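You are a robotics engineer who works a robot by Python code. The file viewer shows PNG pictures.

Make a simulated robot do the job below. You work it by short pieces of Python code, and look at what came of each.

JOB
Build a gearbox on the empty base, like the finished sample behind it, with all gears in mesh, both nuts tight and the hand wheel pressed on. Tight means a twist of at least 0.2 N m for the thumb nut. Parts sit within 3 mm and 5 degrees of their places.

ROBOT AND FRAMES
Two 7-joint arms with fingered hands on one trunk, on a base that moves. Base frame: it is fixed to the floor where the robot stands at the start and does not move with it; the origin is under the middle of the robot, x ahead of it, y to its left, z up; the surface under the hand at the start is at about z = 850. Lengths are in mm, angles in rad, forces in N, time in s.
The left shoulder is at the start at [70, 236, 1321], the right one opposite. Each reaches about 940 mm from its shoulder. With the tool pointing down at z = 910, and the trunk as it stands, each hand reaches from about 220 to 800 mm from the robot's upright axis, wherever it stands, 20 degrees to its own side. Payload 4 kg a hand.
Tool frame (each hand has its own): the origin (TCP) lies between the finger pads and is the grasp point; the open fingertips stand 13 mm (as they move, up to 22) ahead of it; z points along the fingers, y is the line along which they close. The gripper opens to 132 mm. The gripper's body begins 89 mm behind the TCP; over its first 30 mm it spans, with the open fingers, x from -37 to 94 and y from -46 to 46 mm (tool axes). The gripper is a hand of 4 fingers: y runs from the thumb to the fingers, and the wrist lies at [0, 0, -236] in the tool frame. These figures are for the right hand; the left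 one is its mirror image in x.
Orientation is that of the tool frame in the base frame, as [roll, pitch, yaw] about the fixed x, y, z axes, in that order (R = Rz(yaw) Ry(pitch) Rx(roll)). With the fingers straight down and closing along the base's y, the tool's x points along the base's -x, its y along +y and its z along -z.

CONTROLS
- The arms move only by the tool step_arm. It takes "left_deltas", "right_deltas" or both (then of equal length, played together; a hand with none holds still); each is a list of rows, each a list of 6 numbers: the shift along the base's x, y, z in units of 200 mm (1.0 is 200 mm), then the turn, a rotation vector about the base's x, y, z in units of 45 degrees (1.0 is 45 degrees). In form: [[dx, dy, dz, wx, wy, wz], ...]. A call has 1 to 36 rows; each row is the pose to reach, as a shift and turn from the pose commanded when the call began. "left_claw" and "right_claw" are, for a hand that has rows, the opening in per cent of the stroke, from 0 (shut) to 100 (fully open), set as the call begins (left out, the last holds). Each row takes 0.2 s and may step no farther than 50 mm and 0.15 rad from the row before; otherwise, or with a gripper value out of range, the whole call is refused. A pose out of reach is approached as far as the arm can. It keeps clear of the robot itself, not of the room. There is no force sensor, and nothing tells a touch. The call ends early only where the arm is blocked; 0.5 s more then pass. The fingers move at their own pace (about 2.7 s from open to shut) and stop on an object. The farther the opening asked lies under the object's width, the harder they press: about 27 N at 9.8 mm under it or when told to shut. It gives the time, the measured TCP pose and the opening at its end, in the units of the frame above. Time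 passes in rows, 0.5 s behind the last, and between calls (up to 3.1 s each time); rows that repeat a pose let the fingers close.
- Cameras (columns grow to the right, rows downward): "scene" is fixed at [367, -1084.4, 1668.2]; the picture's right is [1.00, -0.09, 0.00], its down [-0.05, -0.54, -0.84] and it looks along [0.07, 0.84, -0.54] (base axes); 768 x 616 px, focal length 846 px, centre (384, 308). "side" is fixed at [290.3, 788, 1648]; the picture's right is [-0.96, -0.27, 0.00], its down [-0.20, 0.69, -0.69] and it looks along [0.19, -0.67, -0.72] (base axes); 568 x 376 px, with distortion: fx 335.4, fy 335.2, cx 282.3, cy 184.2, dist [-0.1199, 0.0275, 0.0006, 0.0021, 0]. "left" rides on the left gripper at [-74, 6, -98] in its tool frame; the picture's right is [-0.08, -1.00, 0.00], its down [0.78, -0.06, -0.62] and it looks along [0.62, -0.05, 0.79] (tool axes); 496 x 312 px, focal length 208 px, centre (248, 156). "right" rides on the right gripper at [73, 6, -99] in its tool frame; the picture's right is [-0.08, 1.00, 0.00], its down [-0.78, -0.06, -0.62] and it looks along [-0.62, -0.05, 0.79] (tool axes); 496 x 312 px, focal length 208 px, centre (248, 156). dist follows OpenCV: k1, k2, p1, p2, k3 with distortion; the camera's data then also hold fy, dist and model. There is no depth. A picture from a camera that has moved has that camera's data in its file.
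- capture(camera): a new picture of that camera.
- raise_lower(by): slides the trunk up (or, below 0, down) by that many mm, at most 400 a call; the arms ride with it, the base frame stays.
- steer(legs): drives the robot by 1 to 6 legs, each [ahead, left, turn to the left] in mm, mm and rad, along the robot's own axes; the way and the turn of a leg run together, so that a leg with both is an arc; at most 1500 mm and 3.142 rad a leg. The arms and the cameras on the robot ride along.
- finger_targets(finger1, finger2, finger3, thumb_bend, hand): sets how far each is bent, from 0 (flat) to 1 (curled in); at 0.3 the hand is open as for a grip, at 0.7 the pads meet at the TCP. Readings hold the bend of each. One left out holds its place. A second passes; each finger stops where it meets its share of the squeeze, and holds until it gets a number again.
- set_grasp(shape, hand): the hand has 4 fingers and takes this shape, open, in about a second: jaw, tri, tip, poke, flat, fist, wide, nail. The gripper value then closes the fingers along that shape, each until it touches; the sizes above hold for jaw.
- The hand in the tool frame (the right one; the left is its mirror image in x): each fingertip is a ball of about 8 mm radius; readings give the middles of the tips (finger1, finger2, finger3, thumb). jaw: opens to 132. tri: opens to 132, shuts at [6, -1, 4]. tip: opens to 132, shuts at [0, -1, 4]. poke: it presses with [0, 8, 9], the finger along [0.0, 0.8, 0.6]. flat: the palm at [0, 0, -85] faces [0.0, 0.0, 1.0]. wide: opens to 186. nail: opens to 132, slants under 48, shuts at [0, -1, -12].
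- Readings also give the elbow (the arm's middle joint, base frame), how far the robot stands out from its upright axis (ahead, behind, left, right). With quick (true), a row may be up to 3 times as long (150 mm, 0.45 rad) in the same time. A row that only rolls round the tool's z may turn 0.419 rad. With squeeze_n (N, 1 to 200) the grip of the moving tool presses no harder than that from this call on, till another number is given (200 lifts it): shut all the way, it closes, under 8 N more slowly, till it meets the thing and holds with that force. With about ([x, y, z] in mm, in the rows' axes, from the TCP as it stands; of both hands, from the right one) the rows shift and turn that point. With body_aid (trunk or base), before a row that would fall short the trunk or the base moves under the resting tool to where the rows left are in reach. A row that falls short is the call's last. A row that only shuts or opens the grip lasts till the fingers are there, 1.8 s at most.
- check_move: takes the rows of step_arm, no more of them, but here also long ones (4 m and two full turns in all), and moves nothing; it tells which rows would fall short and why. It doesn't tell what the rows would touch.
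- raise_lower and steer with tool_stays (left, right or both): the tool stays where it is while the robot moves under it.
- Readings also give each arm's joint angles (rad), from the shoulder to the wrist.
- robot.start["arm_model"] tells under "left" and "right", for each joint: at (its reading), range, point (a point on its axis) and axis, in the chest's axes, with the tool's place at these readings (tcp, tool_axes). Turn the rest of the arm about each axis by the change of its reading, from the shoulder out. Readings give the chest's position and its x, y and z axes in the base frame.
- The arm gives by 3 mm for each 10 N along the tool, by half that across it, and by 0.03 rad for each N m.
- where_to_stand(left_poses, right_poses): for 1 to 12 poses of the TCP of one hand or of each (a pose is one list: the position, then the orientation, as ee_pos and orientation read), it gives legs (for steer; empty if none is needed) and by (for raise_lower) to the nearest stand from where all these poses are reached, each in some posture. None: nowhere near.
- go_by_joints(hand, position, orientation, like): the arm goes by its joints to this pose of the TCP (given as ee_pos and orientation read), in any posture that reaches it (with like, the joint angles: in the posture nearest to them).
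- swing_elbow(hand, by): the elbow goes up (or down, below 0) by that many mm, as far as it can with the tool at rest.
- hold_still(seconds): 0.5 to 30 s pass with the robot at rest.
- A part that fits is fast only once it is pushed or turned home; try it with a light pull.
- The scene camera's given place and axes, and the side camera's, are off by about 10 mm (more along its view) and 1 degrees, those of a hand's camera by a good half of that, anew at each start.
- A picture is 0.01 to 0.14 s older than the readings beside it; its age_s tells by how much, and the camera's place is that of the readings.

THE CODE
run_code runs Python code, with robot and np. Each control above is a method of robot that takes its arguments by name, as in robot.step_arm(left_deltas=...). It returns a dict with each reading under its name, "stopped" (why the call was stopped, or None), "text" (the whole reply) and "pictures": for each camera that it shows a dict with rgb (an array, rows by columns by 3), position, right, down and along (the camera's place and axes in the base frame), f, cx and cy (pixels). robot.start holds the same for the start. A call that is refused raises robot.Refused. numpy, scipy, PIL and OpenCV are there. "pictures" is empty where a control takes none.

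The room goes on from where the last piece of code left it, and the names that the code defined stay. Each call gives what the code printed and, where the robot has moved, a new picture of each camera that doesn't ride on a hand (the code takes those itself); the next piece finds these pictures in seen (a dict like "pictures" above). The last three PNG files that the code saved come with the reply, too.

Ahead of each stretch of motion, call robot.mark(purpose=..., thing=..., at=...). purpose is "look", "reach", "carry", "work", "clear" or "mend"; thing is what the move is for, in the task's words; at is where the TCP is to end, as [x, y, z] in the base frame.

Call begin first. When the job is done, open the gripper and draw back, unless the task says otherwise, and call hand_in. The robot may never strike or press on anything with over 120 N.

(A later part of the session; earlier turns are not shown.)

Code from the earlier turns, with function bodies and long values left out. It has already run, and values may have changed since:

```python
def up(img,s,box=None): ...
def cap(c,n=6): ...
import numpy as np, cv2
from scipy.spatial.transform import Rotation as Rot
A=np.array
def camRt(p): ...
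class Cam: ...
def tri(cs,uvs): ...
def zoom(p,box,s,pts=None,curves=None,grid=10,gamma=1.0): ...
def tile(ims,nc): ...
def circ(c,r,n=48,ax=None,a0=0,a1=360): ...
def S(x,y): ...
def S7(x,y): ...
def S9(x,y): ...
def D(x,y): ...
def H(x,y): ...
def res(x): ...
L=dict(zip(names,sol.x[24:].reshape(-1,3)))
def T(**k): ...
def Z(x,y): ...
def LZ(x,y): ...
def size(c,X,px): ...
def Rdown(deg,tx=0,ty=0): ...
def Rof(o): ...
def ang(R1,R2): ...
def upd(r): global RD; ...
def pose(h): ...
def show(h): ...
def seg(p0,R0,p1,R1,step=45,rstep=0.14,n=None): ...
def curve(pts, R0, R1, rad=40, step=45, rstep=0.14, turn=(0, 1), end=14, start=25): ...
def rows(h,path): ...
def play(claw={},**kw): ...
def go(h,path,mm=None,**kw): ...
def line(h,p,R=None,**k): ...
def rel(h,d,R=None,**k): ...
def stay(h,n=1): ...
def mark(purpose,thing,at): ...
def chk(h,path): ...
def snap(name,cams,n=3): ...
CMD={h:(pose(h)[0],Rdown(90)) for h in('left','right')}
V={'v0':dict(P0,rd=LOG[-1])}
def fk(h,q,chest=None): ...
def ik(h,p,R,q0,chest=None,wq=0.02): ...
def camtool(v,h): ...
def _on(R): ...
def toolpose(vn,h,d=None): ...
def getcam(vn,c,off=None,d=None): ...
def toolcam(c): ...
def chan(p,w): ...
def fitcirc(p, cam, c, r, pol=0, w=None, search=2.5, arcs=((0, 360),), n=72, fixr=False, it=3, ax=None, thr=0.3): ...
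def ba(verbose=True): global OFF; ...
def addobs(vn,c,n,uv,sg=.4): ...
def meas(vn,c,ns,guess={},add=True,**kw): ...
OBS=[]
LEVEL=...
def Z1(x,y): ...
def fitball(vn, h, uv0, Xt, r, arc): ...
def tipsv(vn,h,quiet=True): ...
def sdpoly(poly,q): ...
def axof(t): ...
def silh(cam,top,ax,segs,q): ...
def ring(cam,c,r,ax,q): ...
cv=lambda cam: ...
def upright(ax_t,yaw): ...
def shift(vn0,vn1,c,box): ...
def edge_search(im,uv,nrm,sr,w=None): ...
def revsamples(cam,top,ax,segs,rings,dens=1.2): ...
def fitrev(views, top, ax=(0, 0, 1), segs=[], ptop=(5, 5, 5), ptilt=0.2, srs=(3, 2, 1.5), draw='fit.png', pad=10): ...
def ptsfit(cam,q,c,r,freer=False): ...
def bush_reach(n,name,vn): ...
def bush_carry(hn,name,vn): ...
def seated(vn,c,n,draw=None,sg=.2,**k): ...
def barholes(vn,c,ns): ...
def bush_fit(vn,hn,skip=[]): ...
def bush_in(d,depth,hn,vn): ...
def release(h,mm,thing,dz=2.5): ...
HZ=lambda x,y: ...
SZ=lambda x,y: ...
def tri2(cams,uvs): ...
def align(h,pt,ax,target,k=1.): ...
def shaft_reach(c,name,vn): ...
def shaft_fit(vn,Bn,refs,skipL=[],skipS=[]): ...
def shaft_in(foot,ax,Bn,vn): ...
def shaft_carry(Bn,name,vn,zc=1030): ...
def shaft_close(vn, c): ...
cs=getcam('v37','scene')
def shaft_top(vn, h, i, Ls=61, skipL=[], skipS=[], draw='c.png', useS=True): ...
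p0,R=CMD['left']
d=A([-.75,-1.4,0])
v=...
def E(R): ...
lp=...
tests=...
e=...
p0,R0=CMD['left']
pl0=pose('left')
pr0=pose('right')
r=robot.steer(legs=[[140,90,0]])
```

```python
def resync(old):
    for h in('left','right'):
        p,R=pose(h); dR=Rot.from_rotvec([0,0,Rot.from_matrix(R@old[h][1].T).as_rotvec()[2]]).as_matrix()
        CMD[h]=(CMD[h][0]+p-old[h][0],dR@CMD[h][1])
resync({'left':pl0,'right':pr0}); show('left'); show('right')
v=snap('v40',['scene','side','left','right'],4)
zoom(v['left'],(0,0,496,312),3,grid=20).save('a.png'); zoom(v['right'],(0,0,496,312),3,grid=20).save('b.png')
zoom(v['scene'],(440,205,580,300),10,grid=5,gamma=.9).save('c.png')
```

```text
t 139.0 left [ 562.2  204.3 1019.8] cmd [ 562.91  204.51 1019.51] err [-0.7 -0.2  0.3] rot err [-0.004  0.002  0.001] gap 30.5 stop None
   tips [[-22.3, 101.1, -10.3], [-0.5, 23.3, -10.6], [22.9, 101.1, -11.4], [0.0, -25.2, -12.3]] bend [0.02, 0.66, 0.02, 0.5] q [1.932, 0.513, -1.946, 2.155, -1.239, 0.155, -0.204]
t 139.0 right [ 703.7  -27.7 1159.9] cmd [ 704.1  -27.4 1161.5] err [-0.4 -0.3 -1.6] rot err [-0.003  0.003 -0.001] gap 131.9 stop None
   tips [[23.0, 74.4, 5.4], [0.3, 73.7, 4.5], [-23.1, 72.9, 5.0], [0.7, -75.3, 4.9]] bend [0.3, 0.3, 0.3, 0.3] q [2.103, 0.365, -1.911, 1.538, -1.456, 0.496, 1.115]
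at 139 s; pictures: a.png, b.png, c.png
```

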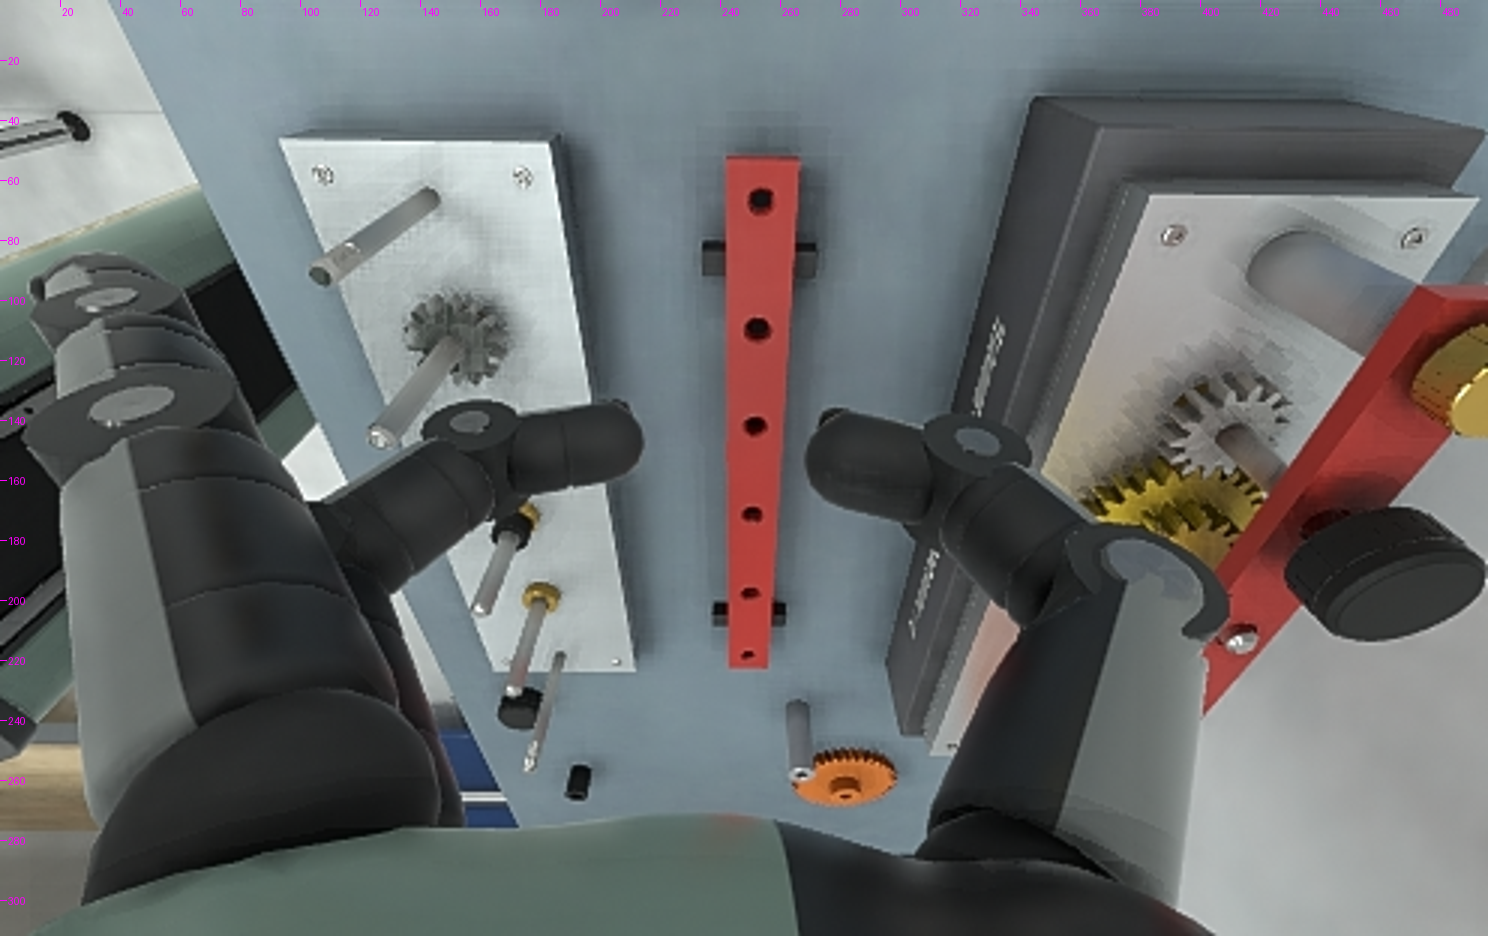

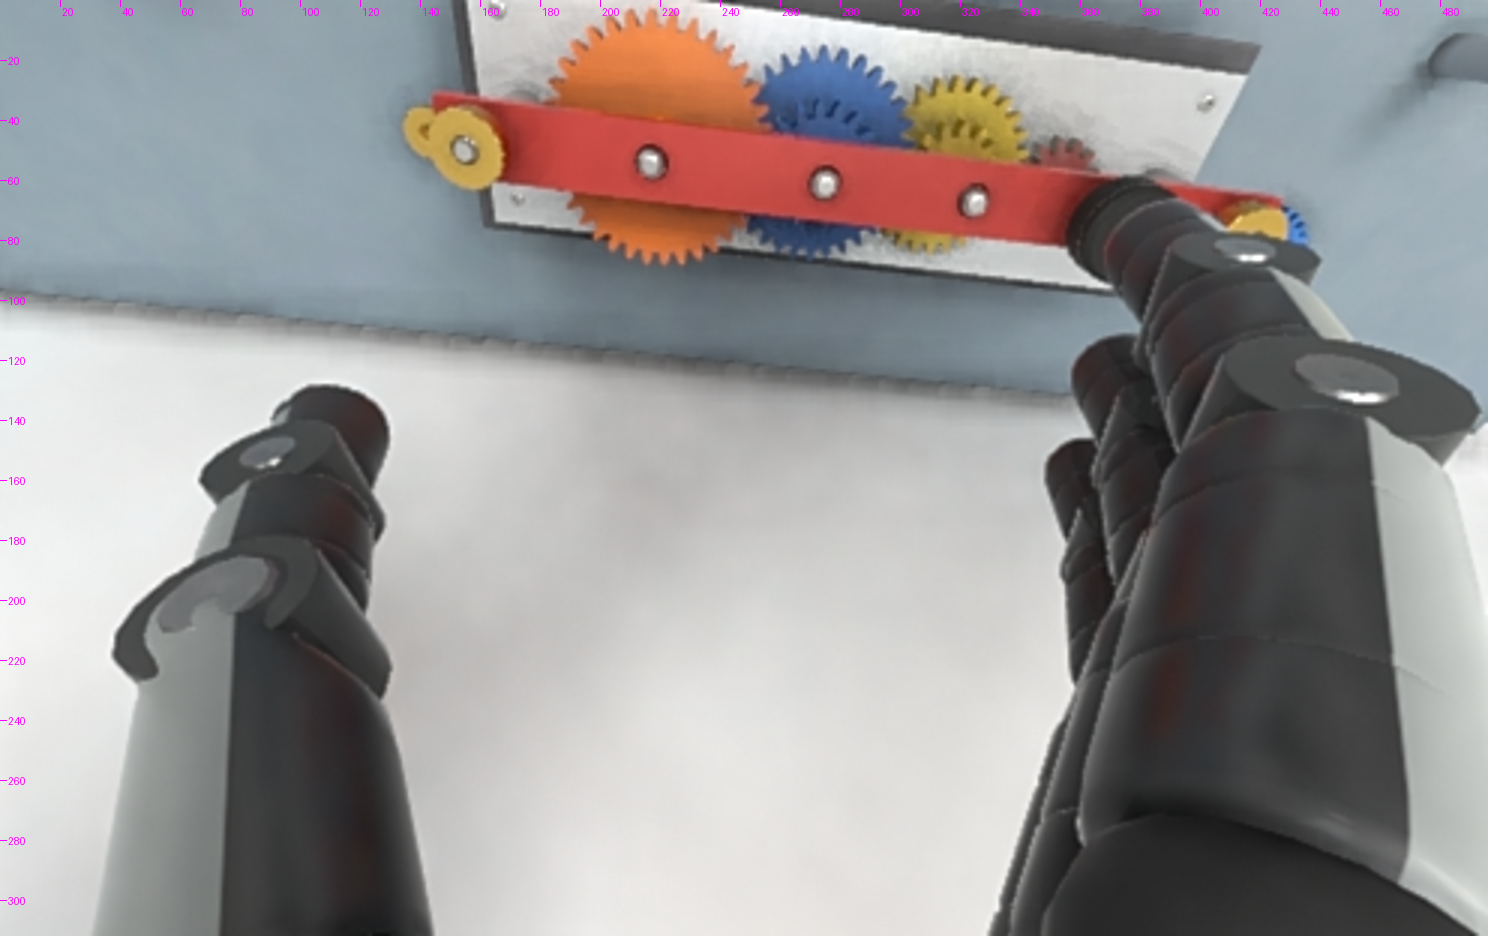

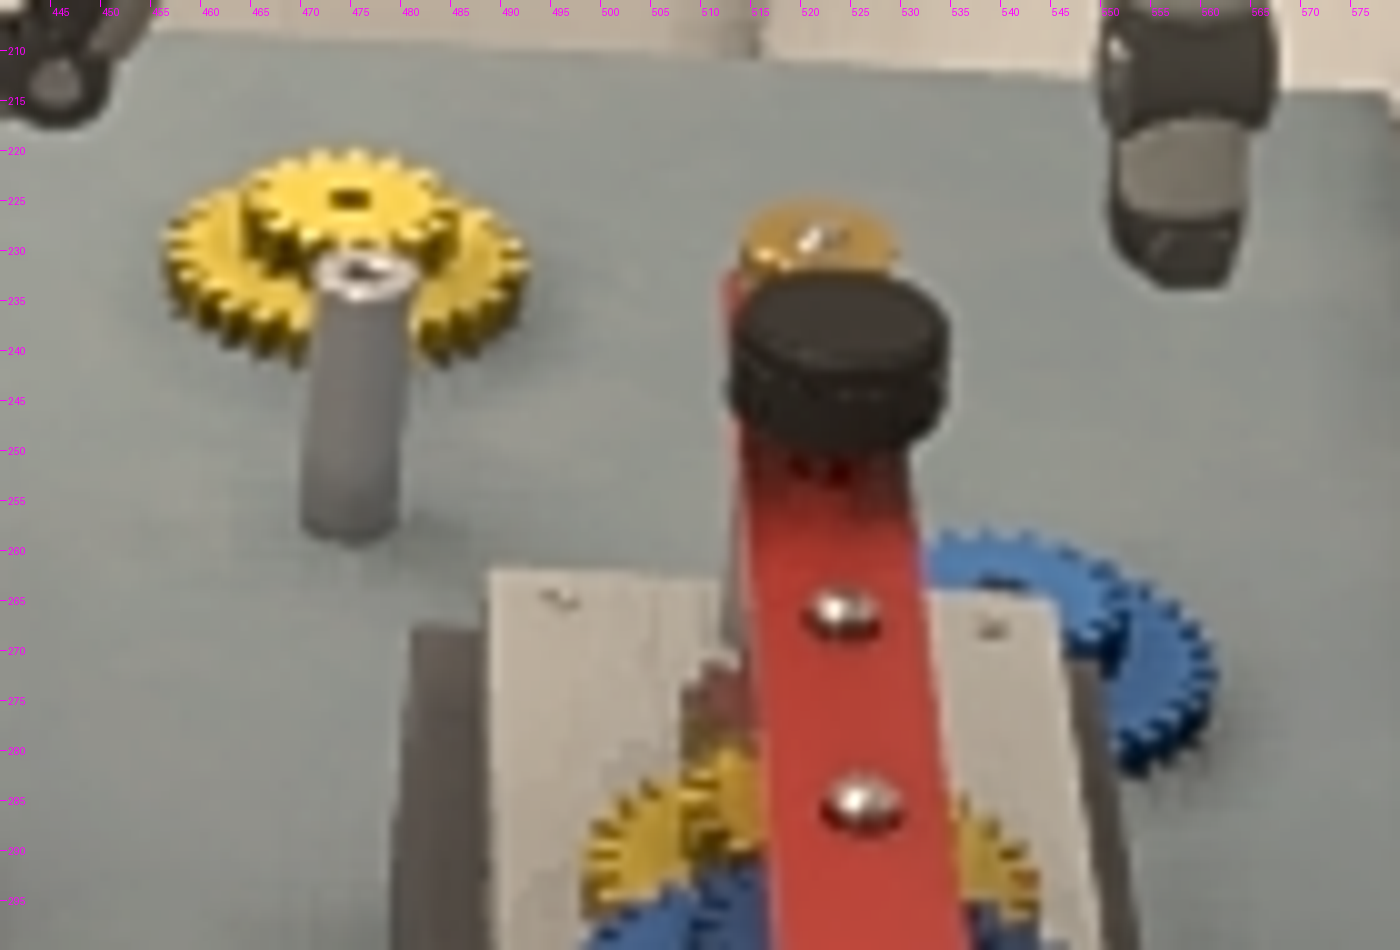

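```python
Z2=lambda x,y:(440+x/10,205+y/10)
for n,uv in dict(cNL=H(279,138),cFL=H(551,143),cFR=H(637,671),r0=H(762,200),r1=H(758,328),r2=H(755,426),r3=H(752,514),r4=H(750,593),postR=H(801,775),orange=H(844,796),studL=H(320,275),studLb=H(428,198)).items(): addobs('v40','left',n,uv,.4)
for n,uv in dict(smpNutR=H(464,150),smpS4=H(650,162),smpS3=H(824,184),smpS2=H(975,202),smpNL=H(1247,74),nutR=H(425,131)).items(): addobs('v40','right',n,uv,.45)
for n,uv in dict(smpS2=Z2(841,607),smpNL=Z2(488,568),smpFL=Z2(1057,598),yellow=Z2(349,198),postL=Z2(364,272),smpW=Z2(843,317)).items(): addobs('v40','scene',n,uv,.3)
for n,uv in dict(smpS2=H(1240,641),smpNL=H(1151,195),smpFL=H(1481,197),smpW=H(1404,594)).items(): addobs('v40','left',n,uv,.5)
addobs('v1','side','yellow',(135+262/12,195+894/12),.3); addobs('v1','side','blue',(135+266/12,195+207/12),.3); addobs('v1','side','postL',(135+500/12,195+471/12),.3)
for n in ['smpS2','smpNL','smpFL','smpW']:
    o=[x for x in OBS if x[2]==n]; L[n]=tri([getcam(x[0],x[1]) for x in o],[x[3] for x in o])
LEVEL+= [['yellow','blue','orange'],['smpS2','smpS3','smpS4'],['smpNL','smpFL','smpC']]
sd=ba()
for n in ['yellow','blue','postL','nutL','studL','studLb','studR','studRb','smpW','smpNL','smpS2','smpNutR','h1','h4']: print(n,L[n].round(1),sd[n].round(1))
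cr=getcam('v40','right'); print('wall',cr.onz(H(1000,388),850),cr.onz(H(100,300),850),getcam('v40','scene').onz((579,214),850))
```

```text
scene [ 4.61 -1.24 -5.22] [-0.     0.013 -0.004] sd [2.2 1.5 2.1]
side [-2.73 -1.75 10.25] [-0.006  0.01   0.005] sd [2.3 2.7 1.7]
left [ 4.1   7.23 -6.47] [-0.005  0.     0.009] sd [0.4 0.4 0.6]
right [2.87 5.87 7.72] [-0.002  0.006  0.002] sd [0.5 0.5 0.6]
('v40', 'left') rms 0.26 bad [] d [-0.28  0.18  0.38] [0.8 0.4 0.9]
('v40', 'right') rms 0.22 bad [] d [ 0.29  0.38 -0.18] [-0.1 -0.4 -0. ]
('v40', 'scene') rms 0.15 bad [] d  
yellow [717.9 458.1 872.1] [0.8 1.  0.8]
blue [812.8 287.  872.1] [0.8 1.  0.8]
postL [700.6 361.2 905.6] [0.7 0.8 0.7]
nutL [608.  525.4 865.6] [0.9 1.1 0.9]
studL [445.3 228.  949.9] [0.7 0.5 0.8]
studLb [445.8 227.9 871.1] [0.7 0.6 1.3]
studR [390.7 -66.8 949.9] [0.6 1.1 0.8]
studRb [390.9 -66.8 871.9] [1.  1.3 1.3]
smpW [ 726.3  120.4 1021.5] [0.6 0.7 0.8]
smpNL [690.5 202.2 929.7] [0.5 0.6 0.8]
smpS2 [716.1  67.6 997.2] [0.6 0.6 0.8]
smpNutR [ 680.7 -121.8 1009. ] [0.6 0.6 0.9]
h1 [436.1 174.2 870. ] [0.4 0.4 0.7]
h4 [403.   -2.6 870. ] [0.5 0.5 0.7]
wall [895.968 155.772 850.   ] [ 778.522 -467.323  850.   ] [964.985 534.777 850.   ]
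at 139 s; pictures: none, as the robot has not moved
```

```python
p0,R0=CMD['left']; R1=Rdown(166); g=L['postL']-R1@A([0,-2,0]); g[2]=884; mark('reach','left post',g)
pth=curve([p0,[p0[0]+50,p0[1]+130,1000],[g[0],g[1],965],g],R0,R1,rad=[60,30],step=42,start=20,end=5)
go('left',pth)
v=snap('v41',['left'],3); cl=getcam('v41','left'); p,Rm=toolpose('v41','left')
POST=[(0,10,56,10)]
top,ax=fitrev([dict(p=v['left'],cam=cl,rings=[(0,10),(0,4.7)],gamma=.8,dark=70)],[*L['postL'][:2],906],segs=POST,ptilt=1e-3,ptop=(2,2,.3)); print(Rm.T@(top-p))
zoom(v['left'],(0,0,496,312),3,grid=20,gamma=.8).save('a.png')
```

```text
t 141.9 left [698.4 360.8 886.2] cmd [698.66 361.68 884.  ] err [-0.3 -0.9  2.2] rot err [-0.004  0.002  0.001] gap 30.5 stop None
   tips [[-22.3, 101.1, -10.3], [-0.5, 23.3, -10.6], [22.9, 101.1, -11.4], [0.0, -25.2, -12.3]] bend [0.02, 0.66, 0.02, 0.5] q [1.7, 0.653, -2.182, 1.56, -1.037, 0.106, -0.909]
fit top [701.4  361.35 905.72] tilt [0. 0.] sd [0.049 0.149 0.183 0.001 0.001] mad 0.23
[ -1.176  -2.767 -19.524]
at 142 s; pictures: scene, side, fit.png, a.png
```

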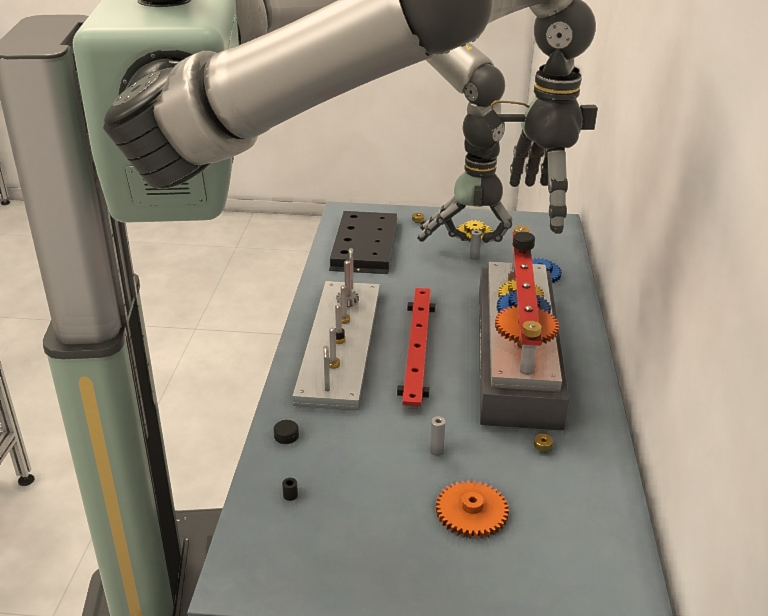

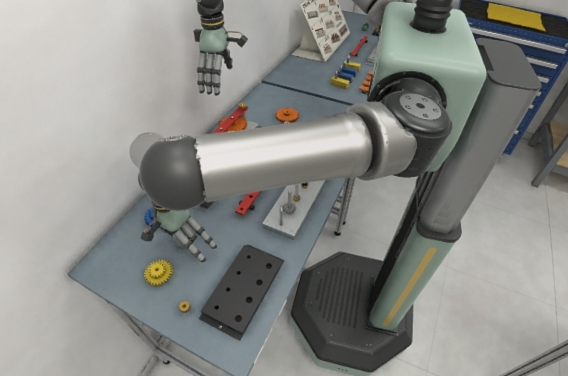

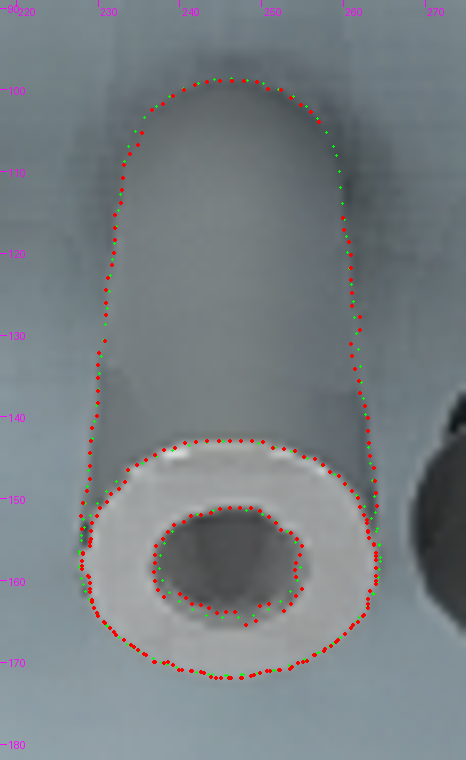

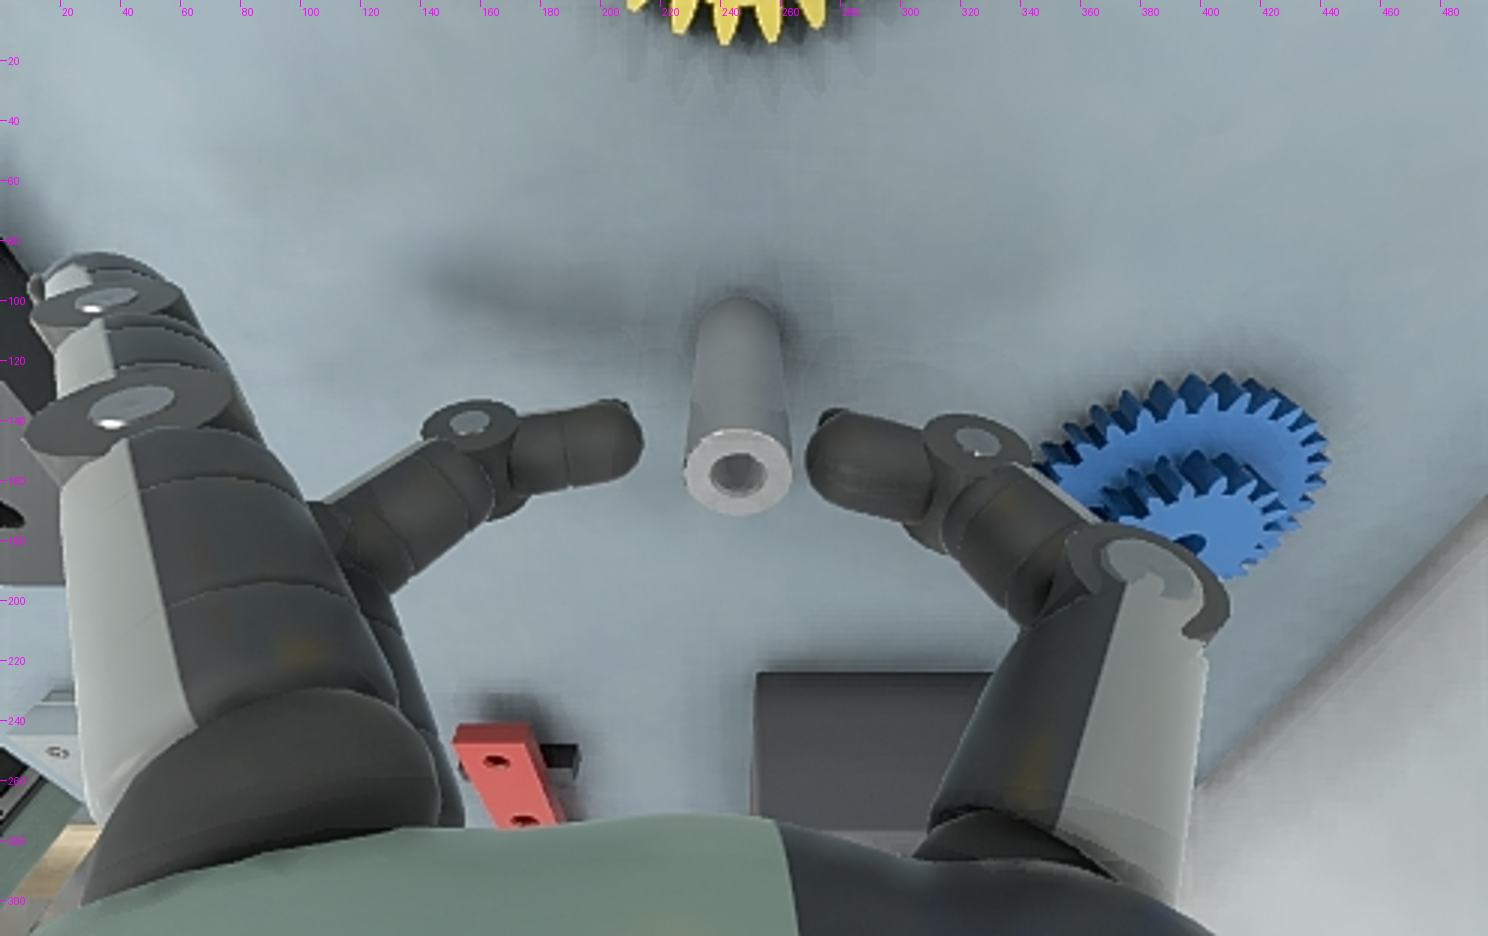

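```python
p0,R0=CMD['left']; d=R0@A([-1,-1.8,0])+[0,0,-1]
go('left',[(p0+d,R0)]*5,mm=0,squeeze_n=12)
v=snap('v42',['left'],2); zoom(v['left'],(170,90,330,200),6,gamma=.7).save('a.png')
L['TL']=A([445.6,227.9,950.5])
if 10<RD['left_finger_gap']<22:
    p0,R0=CMD['left']; R1=upright(A([0,.03,-1]),166); tgt=L['TL']+[0,0,9]-R1@A([0,-3.5,35]); mark('carry','left post',tgt-[0,0,89])
    p1=p0+[0,0,13]
    pth=[(p0+[0,0,z],R0) for z in (5,13)]+curve([p1,[p0[0],p0[1],990],[tgt[0]+30,tgt[1]+15,1020],[tgt[0],tgt[1],1015],tgt],R0,R1,rad=[60,20,12],step=40,start=14,end=7)
    print(chk('left',pth)); go('left',pth)
    v=snap('v43',['scene','left'],4); u=getcam('v43','scene').proj(L['TL'])
    zoom(v['left'],(0,0,496,312),3,grid=20).save('b.png'); zoom(v['scene'],(u[0]-30,u[1]-55,u[0]+30,u[1]+45),11,grid=5,gamma=.8).save('c.png')
```

```text
t 143.4 left [699.9 361.  882.5] cmd [700.65 362.21 883.  ] err [-0.7 -1.2 -0.5] rot err [-0.004  0.002  0.001] gap 14.2 stop None
   tips [[-23.6, 93.1, -3.9], [-0.7, 13.1, -10.6], [23.2, 95.5, -5.2], [0.7, -18.3, -13.2]] bend [0.1, 0.72, 0.09, 0.53] q [1.696, 0.649, -2.183, 1.548, -1.035, 0.11, -0.915]
left hand would fall short: row 12, 13, 14 (row 12: joint 4 at its end (1 is at the shoulder); short by 12.0 mm and 0.0 rad; the last pose is in reach with the trunk moved by 50.0 mm; with body_aid the robot looks for a place from which the rows are in reach)
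left fingertips at the last pose, as now bent (base frame): [[357.0, 272.0, 999.0], [429.0, 231.0, 1006.0], [344.0, 228.0, 1001.0], [459.0, 223.0, 1008.0]]
t 146.3 left [ 463.3  237.9 1018.4] cmd [442.2  228.75 994.5 ] err [21.1  9.2 23.9] rot err [-0.    -0.001  0.004] gap 13.8 stop None
   tips [[-23.4, 88.8, -1.1], [-0.7, 13.1, -10.6], [22.5, 78.4, 3.2], [0.7, -18.3, -13.2]] bend [0.15, 0.72, 0.27, 0.54] q [1.859, 0.648, -1.824, 2.524, -1.34, 0.068, 0.044]
at 146 s; pictures: scene, side, a.png, b.png, c.png
```

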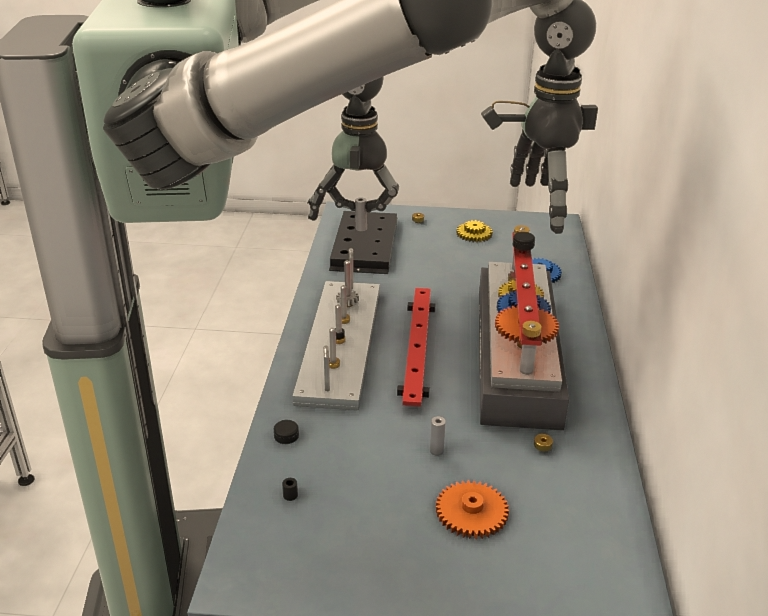

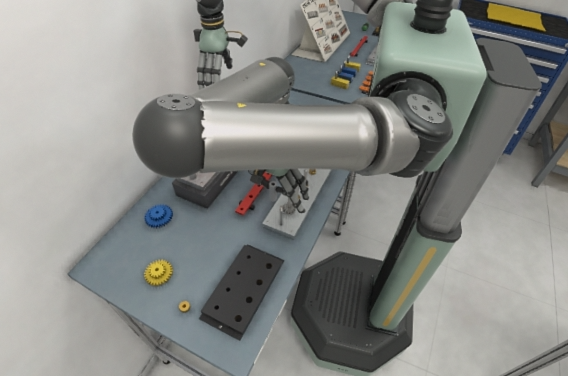

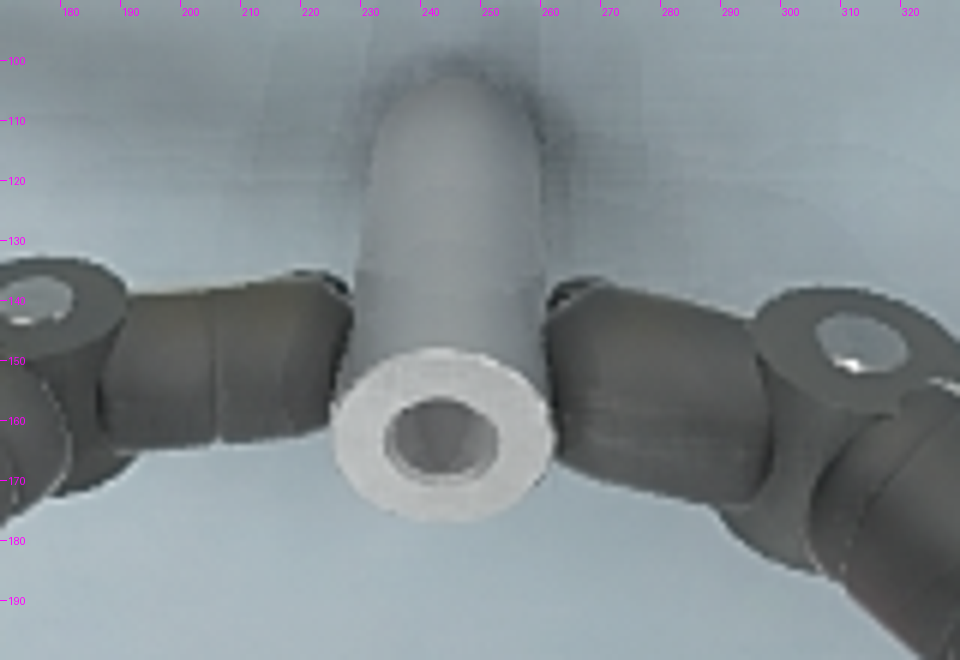

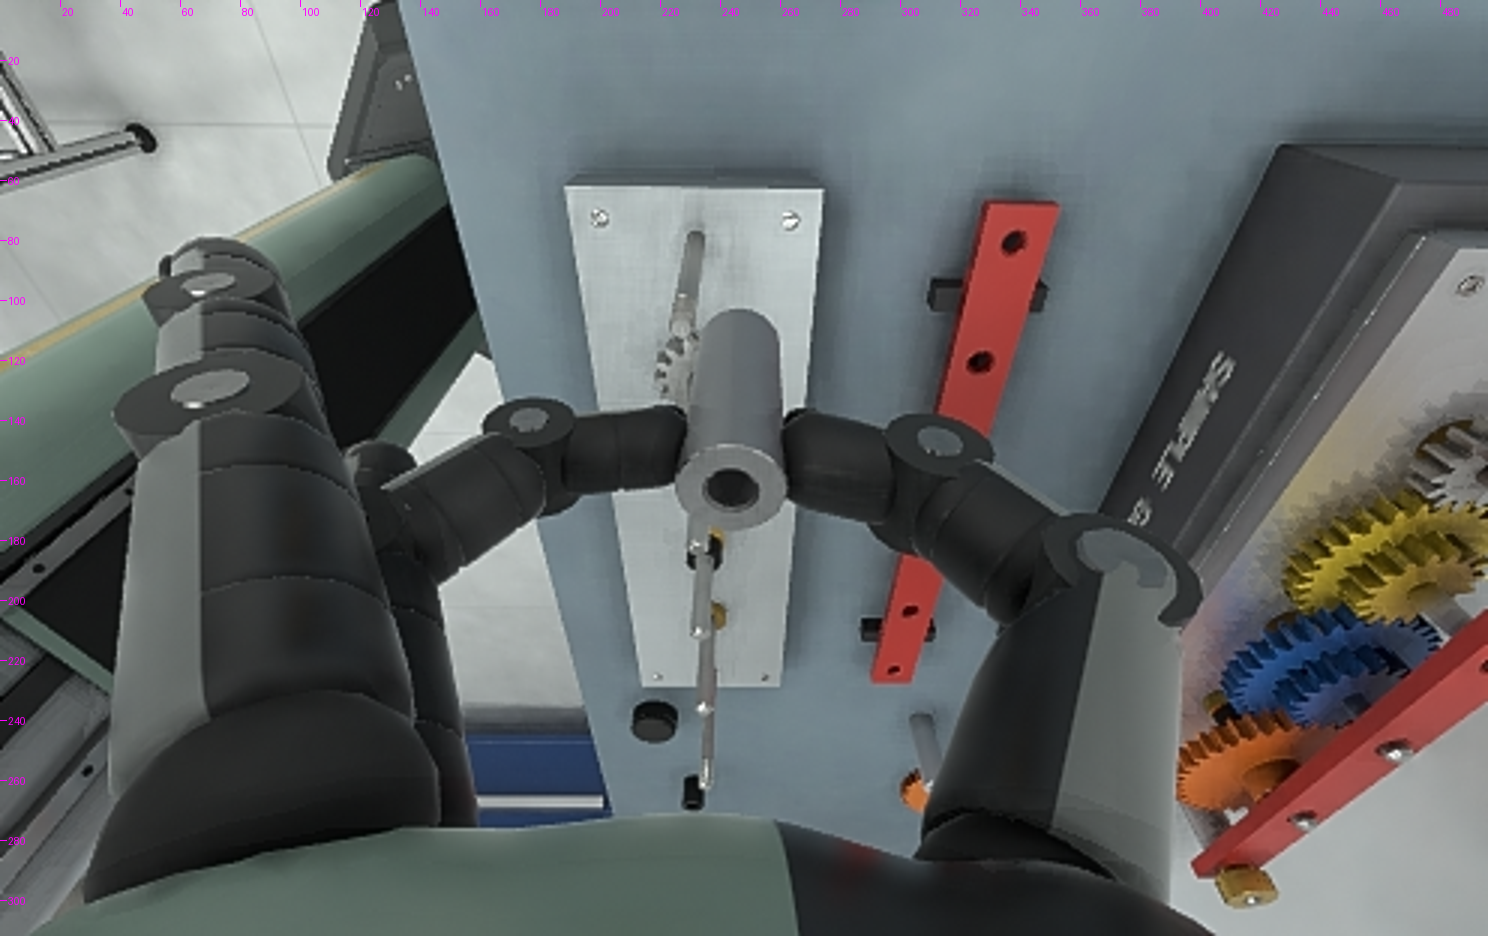

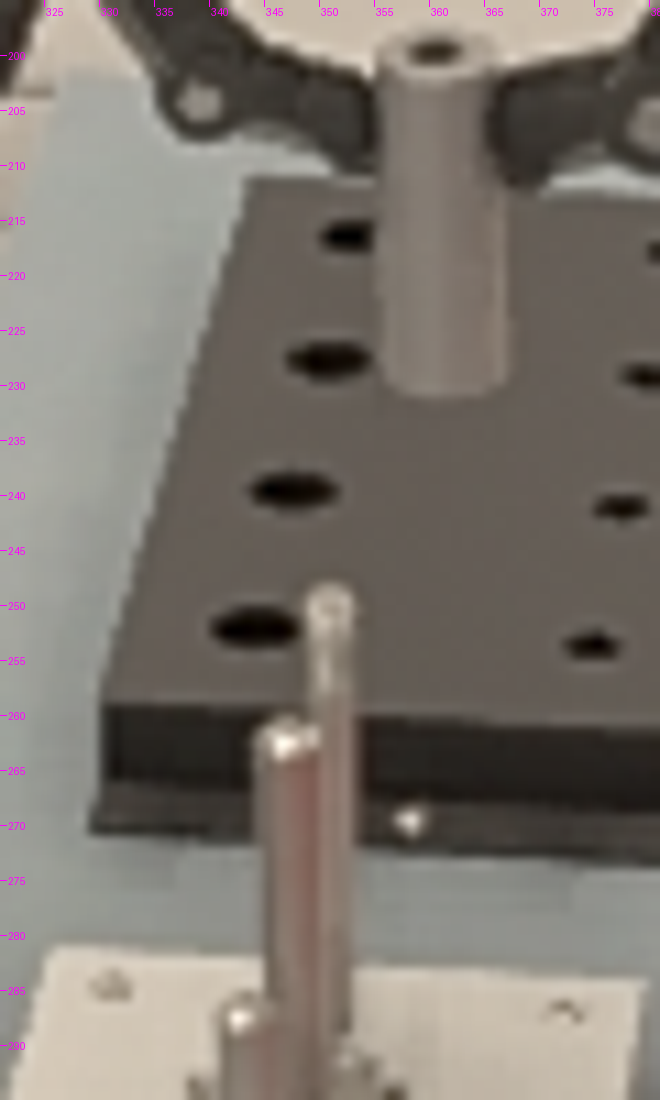

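```python
print(RD['text'][:600])
for dy in (70,90):
    ch=A(RD['chest position'])+[0,dy,0]; s=[]
    for n,p_,yaw in [('yel',[718,458,868],166),('blue',[813,287,867],166),('blueup',[813,287,1040],166),('T2up',[427,122,1010],166),('T3',[416,64,905],166),('T3up',[416,64,1010],166),('stL',[442,228,1000],166),('stLlo',[442,228,905],166)]:
        q,e,mg=ik('left',A(p_,float),Rdown(yaw),[1.75,.5,-2.05,1.9,-1.1,0,-.5],chest=ch); s.append(f"{n}:{'X' if e>.3 else ''}{mg:.2f}/{q[3]:.2f}")
    print(dy,*s)
mark('mend','left post',[442,229,994]); pr0=pose('right')
r=robot.steer(legs=[[0,80,0]],tool_stays='left'); upd(r); print(r['text'])
```

```text
time: 146.3
left_ee_pos: [463.3, 237.9, 1018.4]
left_orientation: [-3.141, 0.0, -1.811]
left_finger_gap: 13.8
left_shape: nail
left_bend: [0.15, 0.72, 0.27, 0.54]
left_fingertips: [[-23.4, 88.8, -1.1], [-0.7, 13.1, -10.6], [22.5, 78.4, 3.2], [0.7, -18.3, -13.2]]
left_joint angles: [1.859, 0.648, -1.824, 2.524, -1.34, 0.068, 0.044]
left_elbow: [491.0, 511.5, 1395.6]
left hand out of reach, approached as far as the arm can: row 12 (row 12: joint 4 at its end (1 is at the shoulder); short by 12.0 mm and 0.0 rad)
right_ee_pos: [702.8, -28.0, 1160.4]
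right_orientation: [-3.139, -0.001, 3.141]
right
70 yel:0.33/1.37 blue:0.32/0.65 blueup:0.29/0.99 T2up:0.28/2.24 T3:0.17/1.95 T3up:0.20/2.09 stL:0.07/2.44 stLlo:0.21/2.30
90 yel:0.33/1.39 blue:0.34/0.61 blueup:0.29/0.96 T2up:0.31/2.18 T3:0.12/1.89 T3up:0.16/2.02 stL:0.11/2.40 stLlo:0.25/2.26
time: 148.4
left_ee_pos: [462.9, 239.2, 1017.5]
left_orientation: [3.141, -0.002, -1.812]
left_finger_gap: 13.8
left_shape: nail
left_bend: [0.15, 0.72, 0.27, 0.54]
left_fingertips: [[-23.4, 88.8, -1.1], [-0.7, 13.1, -10.6], [22.5, 78.4, 3.2], [0.7, -18.3, -13.2]]
left_joint angles: [1.824, 0.368, -1.759, 2.396, -1.333, 0.087, 0.202]
left_elbow: [532.5, 500.5, 1399.9]
right_ee_pos: [702.9, 53.8, 1160.0]
right_orientation: [-3.139, -0.001, 3.141]
right_finger_gap: 131.9
right_shape: jaw
right_bend: [0.3, 0.3, 0.3, 0.3]
right_fingertips: [[23.0, 74.4, 5.4], [0.3, 73.7, 4.5], [-23.1, 72.9, 5.0], [0.7, -75.3, 4.9]]
right_joint angles: [2.103, 0.365, -1.911, 1.536, -1.457, 0.497, 1.114]
right_elbow: [503.5, -161.4, 1481.2]
trunk travel left (down, up): [-799.0, 141.0]
robot x, y, heading: [141.0, 171.5, -0.001]
stands out: [616.0, 288.0, 407.0, 408.0]
chest position: [145.4, 171.9, 1320.0]
chest axes: [[1.0, 0.0, -0.0037], [0.0, 1.0, -0.0008], [0.0037, 0.0008, 1.0]]
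at 148 s; pictures: scene, side
```

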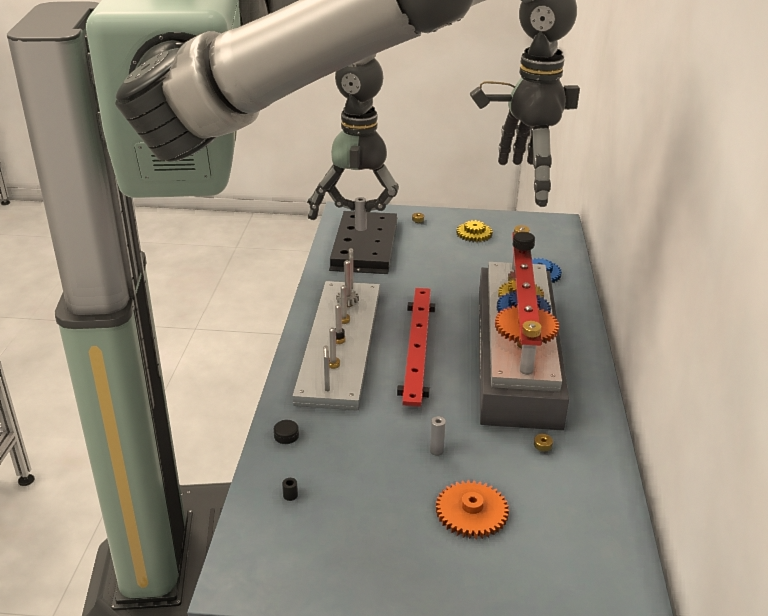

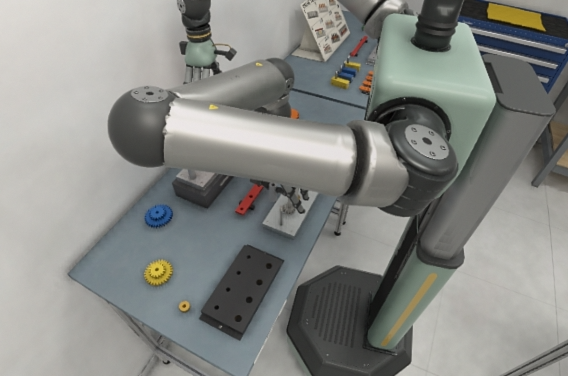

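```python
def upright(ax_t,yaw):
    R=Rdown(yaw); a=R@A(ax_t,float); a/=np.linalg.norm(a); v=np.cross(a,[0,0,1]); n=np.linalg.norm(v)
    return R if n<1e-9 else Rot.from_rotvec(v/n*np.arccos(a[2])).as_matrix()@R
CMD['left']=(pose('left')[0],Rdown(166)); CMD['right']=(CMD['right'][0]+pose('right')[0]-pr0[0],CMD['right'][1])
print(chk('left',stay('left'))); p,Rm=pose('left'); print(A(RD['left_fingertips'])@Rm.T+p)
v=snap('v44',['scene','left'],4)
for vn in ['v43']:
    for n,uv in dict(cNL=H(564,186),cFL=H(824,189),cNR=H(641,686),cFR=H(779,686),r0=H(1015,241),r1=H(981,362),studL=H(681,329),studLb=H(695,240)).items(): addobs(vn,'left',n,uv,.4)
ba(); cl=getcam('v43','left'); cs=getcam('v43','scene'); p,Rm=toolpose('v43','left')
top,ax=fitrev([dict(p=V['v43']['left'],cam=cl,rings=[(0,10,[(-150,-30)]),(0,4.7)],dark=70),dict(p=V['v43']['scene'],cam=cs,k=.6,skip=[(300,200,400,212)])],p+Rm@A([0,-2,-23]),segs=POST,ptilt=.06)
foot_t=Rm.T@(top-ax*56-p); ax_t=Rm.T@ax; print(foot_t,ax_t)
STUD=[(0,3,1,4),(1,4,80,4)]
ts,a_=fitrev([dict(p=V['v20']['left'],cam=getcam('v20','left'),rings=[(0,3)],skip=[(205,0,240,40)]),dict(p=V['v24']['left'],cam=getcam('v24','left')),dict(p=V['v40']['left'],cam=getcam('v40','left')),dict(p=V['v17']['scene'],cam=cs,k=.5,boxes=[(340,240,360,247)])][:3],L['TL'],segs=STUD,ptilt=1e-3,ptop=(1,1,1),draw='a.png'); print(L['studL'],L['studLb'])
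```

```text
every row is in reach
left fingertips at the last pose, as now bent (base frame): [[381.0, 282.0, 1019.0], [449.0, 241.0, 1029.0], [380.0, 234.0, 1015.0], [479.0, 234.0, 1031.0]]
[[ 382.261  283.136 1018.606]
 [ 450.358  243.028 1028.106]
 [ 381.392  236.073 1014.391]
 [ 480.517  234.173 1030.691]]
scene [ 4.67 -1.29 -5.21] [-0.     0.013 -0.004] sd [2.2 1.5 2.1]
side [-2.95 -1.79 10.15] [-0.006  0.011  0.005] sd [2.3 2.7 1.7]
left [ 4.05  7.16 -6.47] [-0.005  0.     0.009] sd [0.4 0.4 0.6]
right [2.84 5.87 7.72] [-0.002  0.006  0.002] sd [0.5 0.5 0.6]
fit top [ 464.13  237.82 1041.44] tilt [-0.022  0.02 ] sd [0.081 0.182 0.227 0.002 0.003] mad 0.23
[ 0.263 -2.957 32.919] [-0.014  0.026 -1.   ]
fit top [445.62 227.95 949.95] tilt [-0.001  0.   ] sd [0.049 0.033 0.11  0.001 0.001] mad 0.26
[445.588 227.926 950.165] [445.769 228.033 870.935]
at 148 s; pictures: scene, side, fit.png
```

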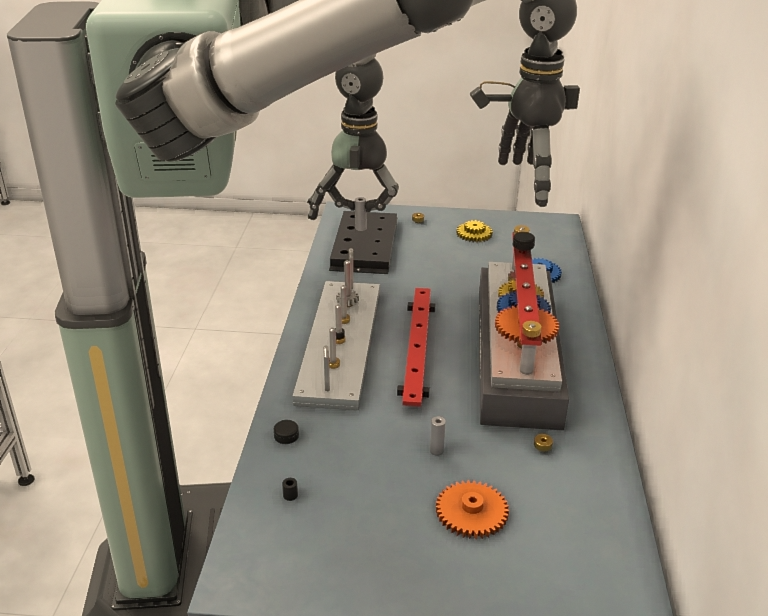

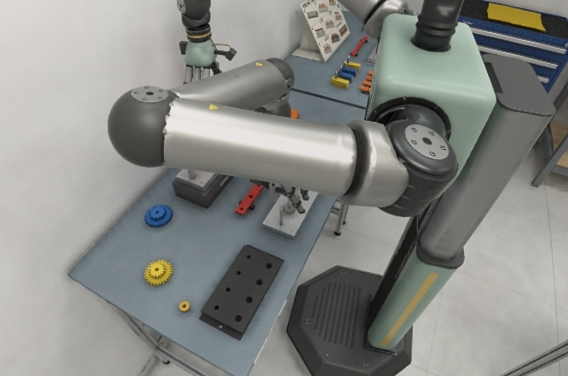

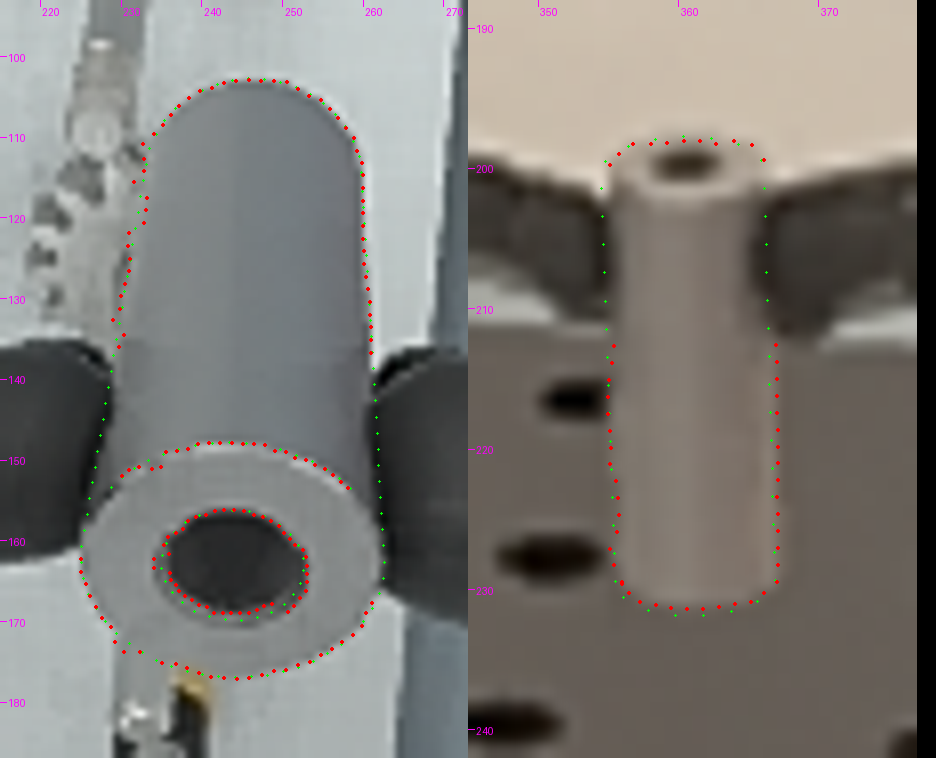

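```python
L['TL']=A([445.6,227.95,950.])
CMD['left']=(CMD['left'][0]+[-1.3,-1.5,.5],CMD['left'][1])
R1=upright(ax_t,166); tgt=L['TL']+[0,0,6]-R1@foot_t; mark('carry','left post',tgt-[0,0,86])
p0,R0=CMD['left']; pth=curve([p0,tgt+[0,0,12],tgt],R0,R1,rad=10,step=16,start=12,end=5); print(chk('left',pth)[:200])
go('left',pth)
v=snap('v45',['scene','left'],4)
def post_fit(vn,h,Tn,foot_t,ax_t,refs={}):
    v=V[vn]
    for n,uv in refs.items(): addobs(vn,h,n,uv,.4)
    if refs: ba()
    cl=getcam(vn,h); cs=getcam(vn,'scene'); p,Rm=toolpose(vn,h); t0=p+Rm@(foot_t+ax_t*56); u=cs.proj(t0)
    top,ax=fitrev([dict(p=v[h],cam=cl,rings=[(0,10,[(-150,-30)]),(0,4.7)],dark=70),dict(p=v['scene'],cam=cs,k=.6,skip=[(0,u[1]+.5,800,u[1]+13)])],t0,ax=Rm@ax_t,segs=POST,ptilt=.03,ptop=(1.5,1.5,1.5))
    foot=top-ax*56; print('foot - stud',foot-L[Tn]); return foot,ax
zoom(v['left'],(0,0,496,312),3,grid=20,pts=[getcam('v45','left').proj(L[n]) for n in ['cNL','cFL','cNR','cFR','r0','r1','studLb']]).save('a.png')
foot,ax=post_fit('v45','left','TL',foot_t,ax_t)
```

```text
every row is in reach
left fingertips at the last pose, as now bent (base frame): [[363.0, 272.0, 993.0], [431.0, 232.0, 1000.0], [362.0, 225.0, 988.0], [461.0, 224.0, 1002.0]]
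t 150.2 left [444.4 227.9 989.4] cmd [443.51 228.28 988.99] err [ 0.9 -0.4  0.4] rot err [-0.004 -0.     0.004] gap 13.8 stop None
   tips [[-23.4, 88.8, -1.1], [-0.7, 13.1, -10.6], [22.5, 78.4, 3.2], [0.7, -18.3, -13.2]] bend [0.15, 0.72, 0.27, 0.54] q [1.862, 0.265, -1.911, 2.386, -1.192, 0.033, 0.262]
fit top [ 446.51  227.76 1012.54] tilt [-0.001  0.004] sd [0.079 0.158 0.2   0.002 0.003] mad 0.22
foot - stud [ 0.948 -0.438  6.538]
at 150 s; pictures: scene, side, a.png, fit.png
```

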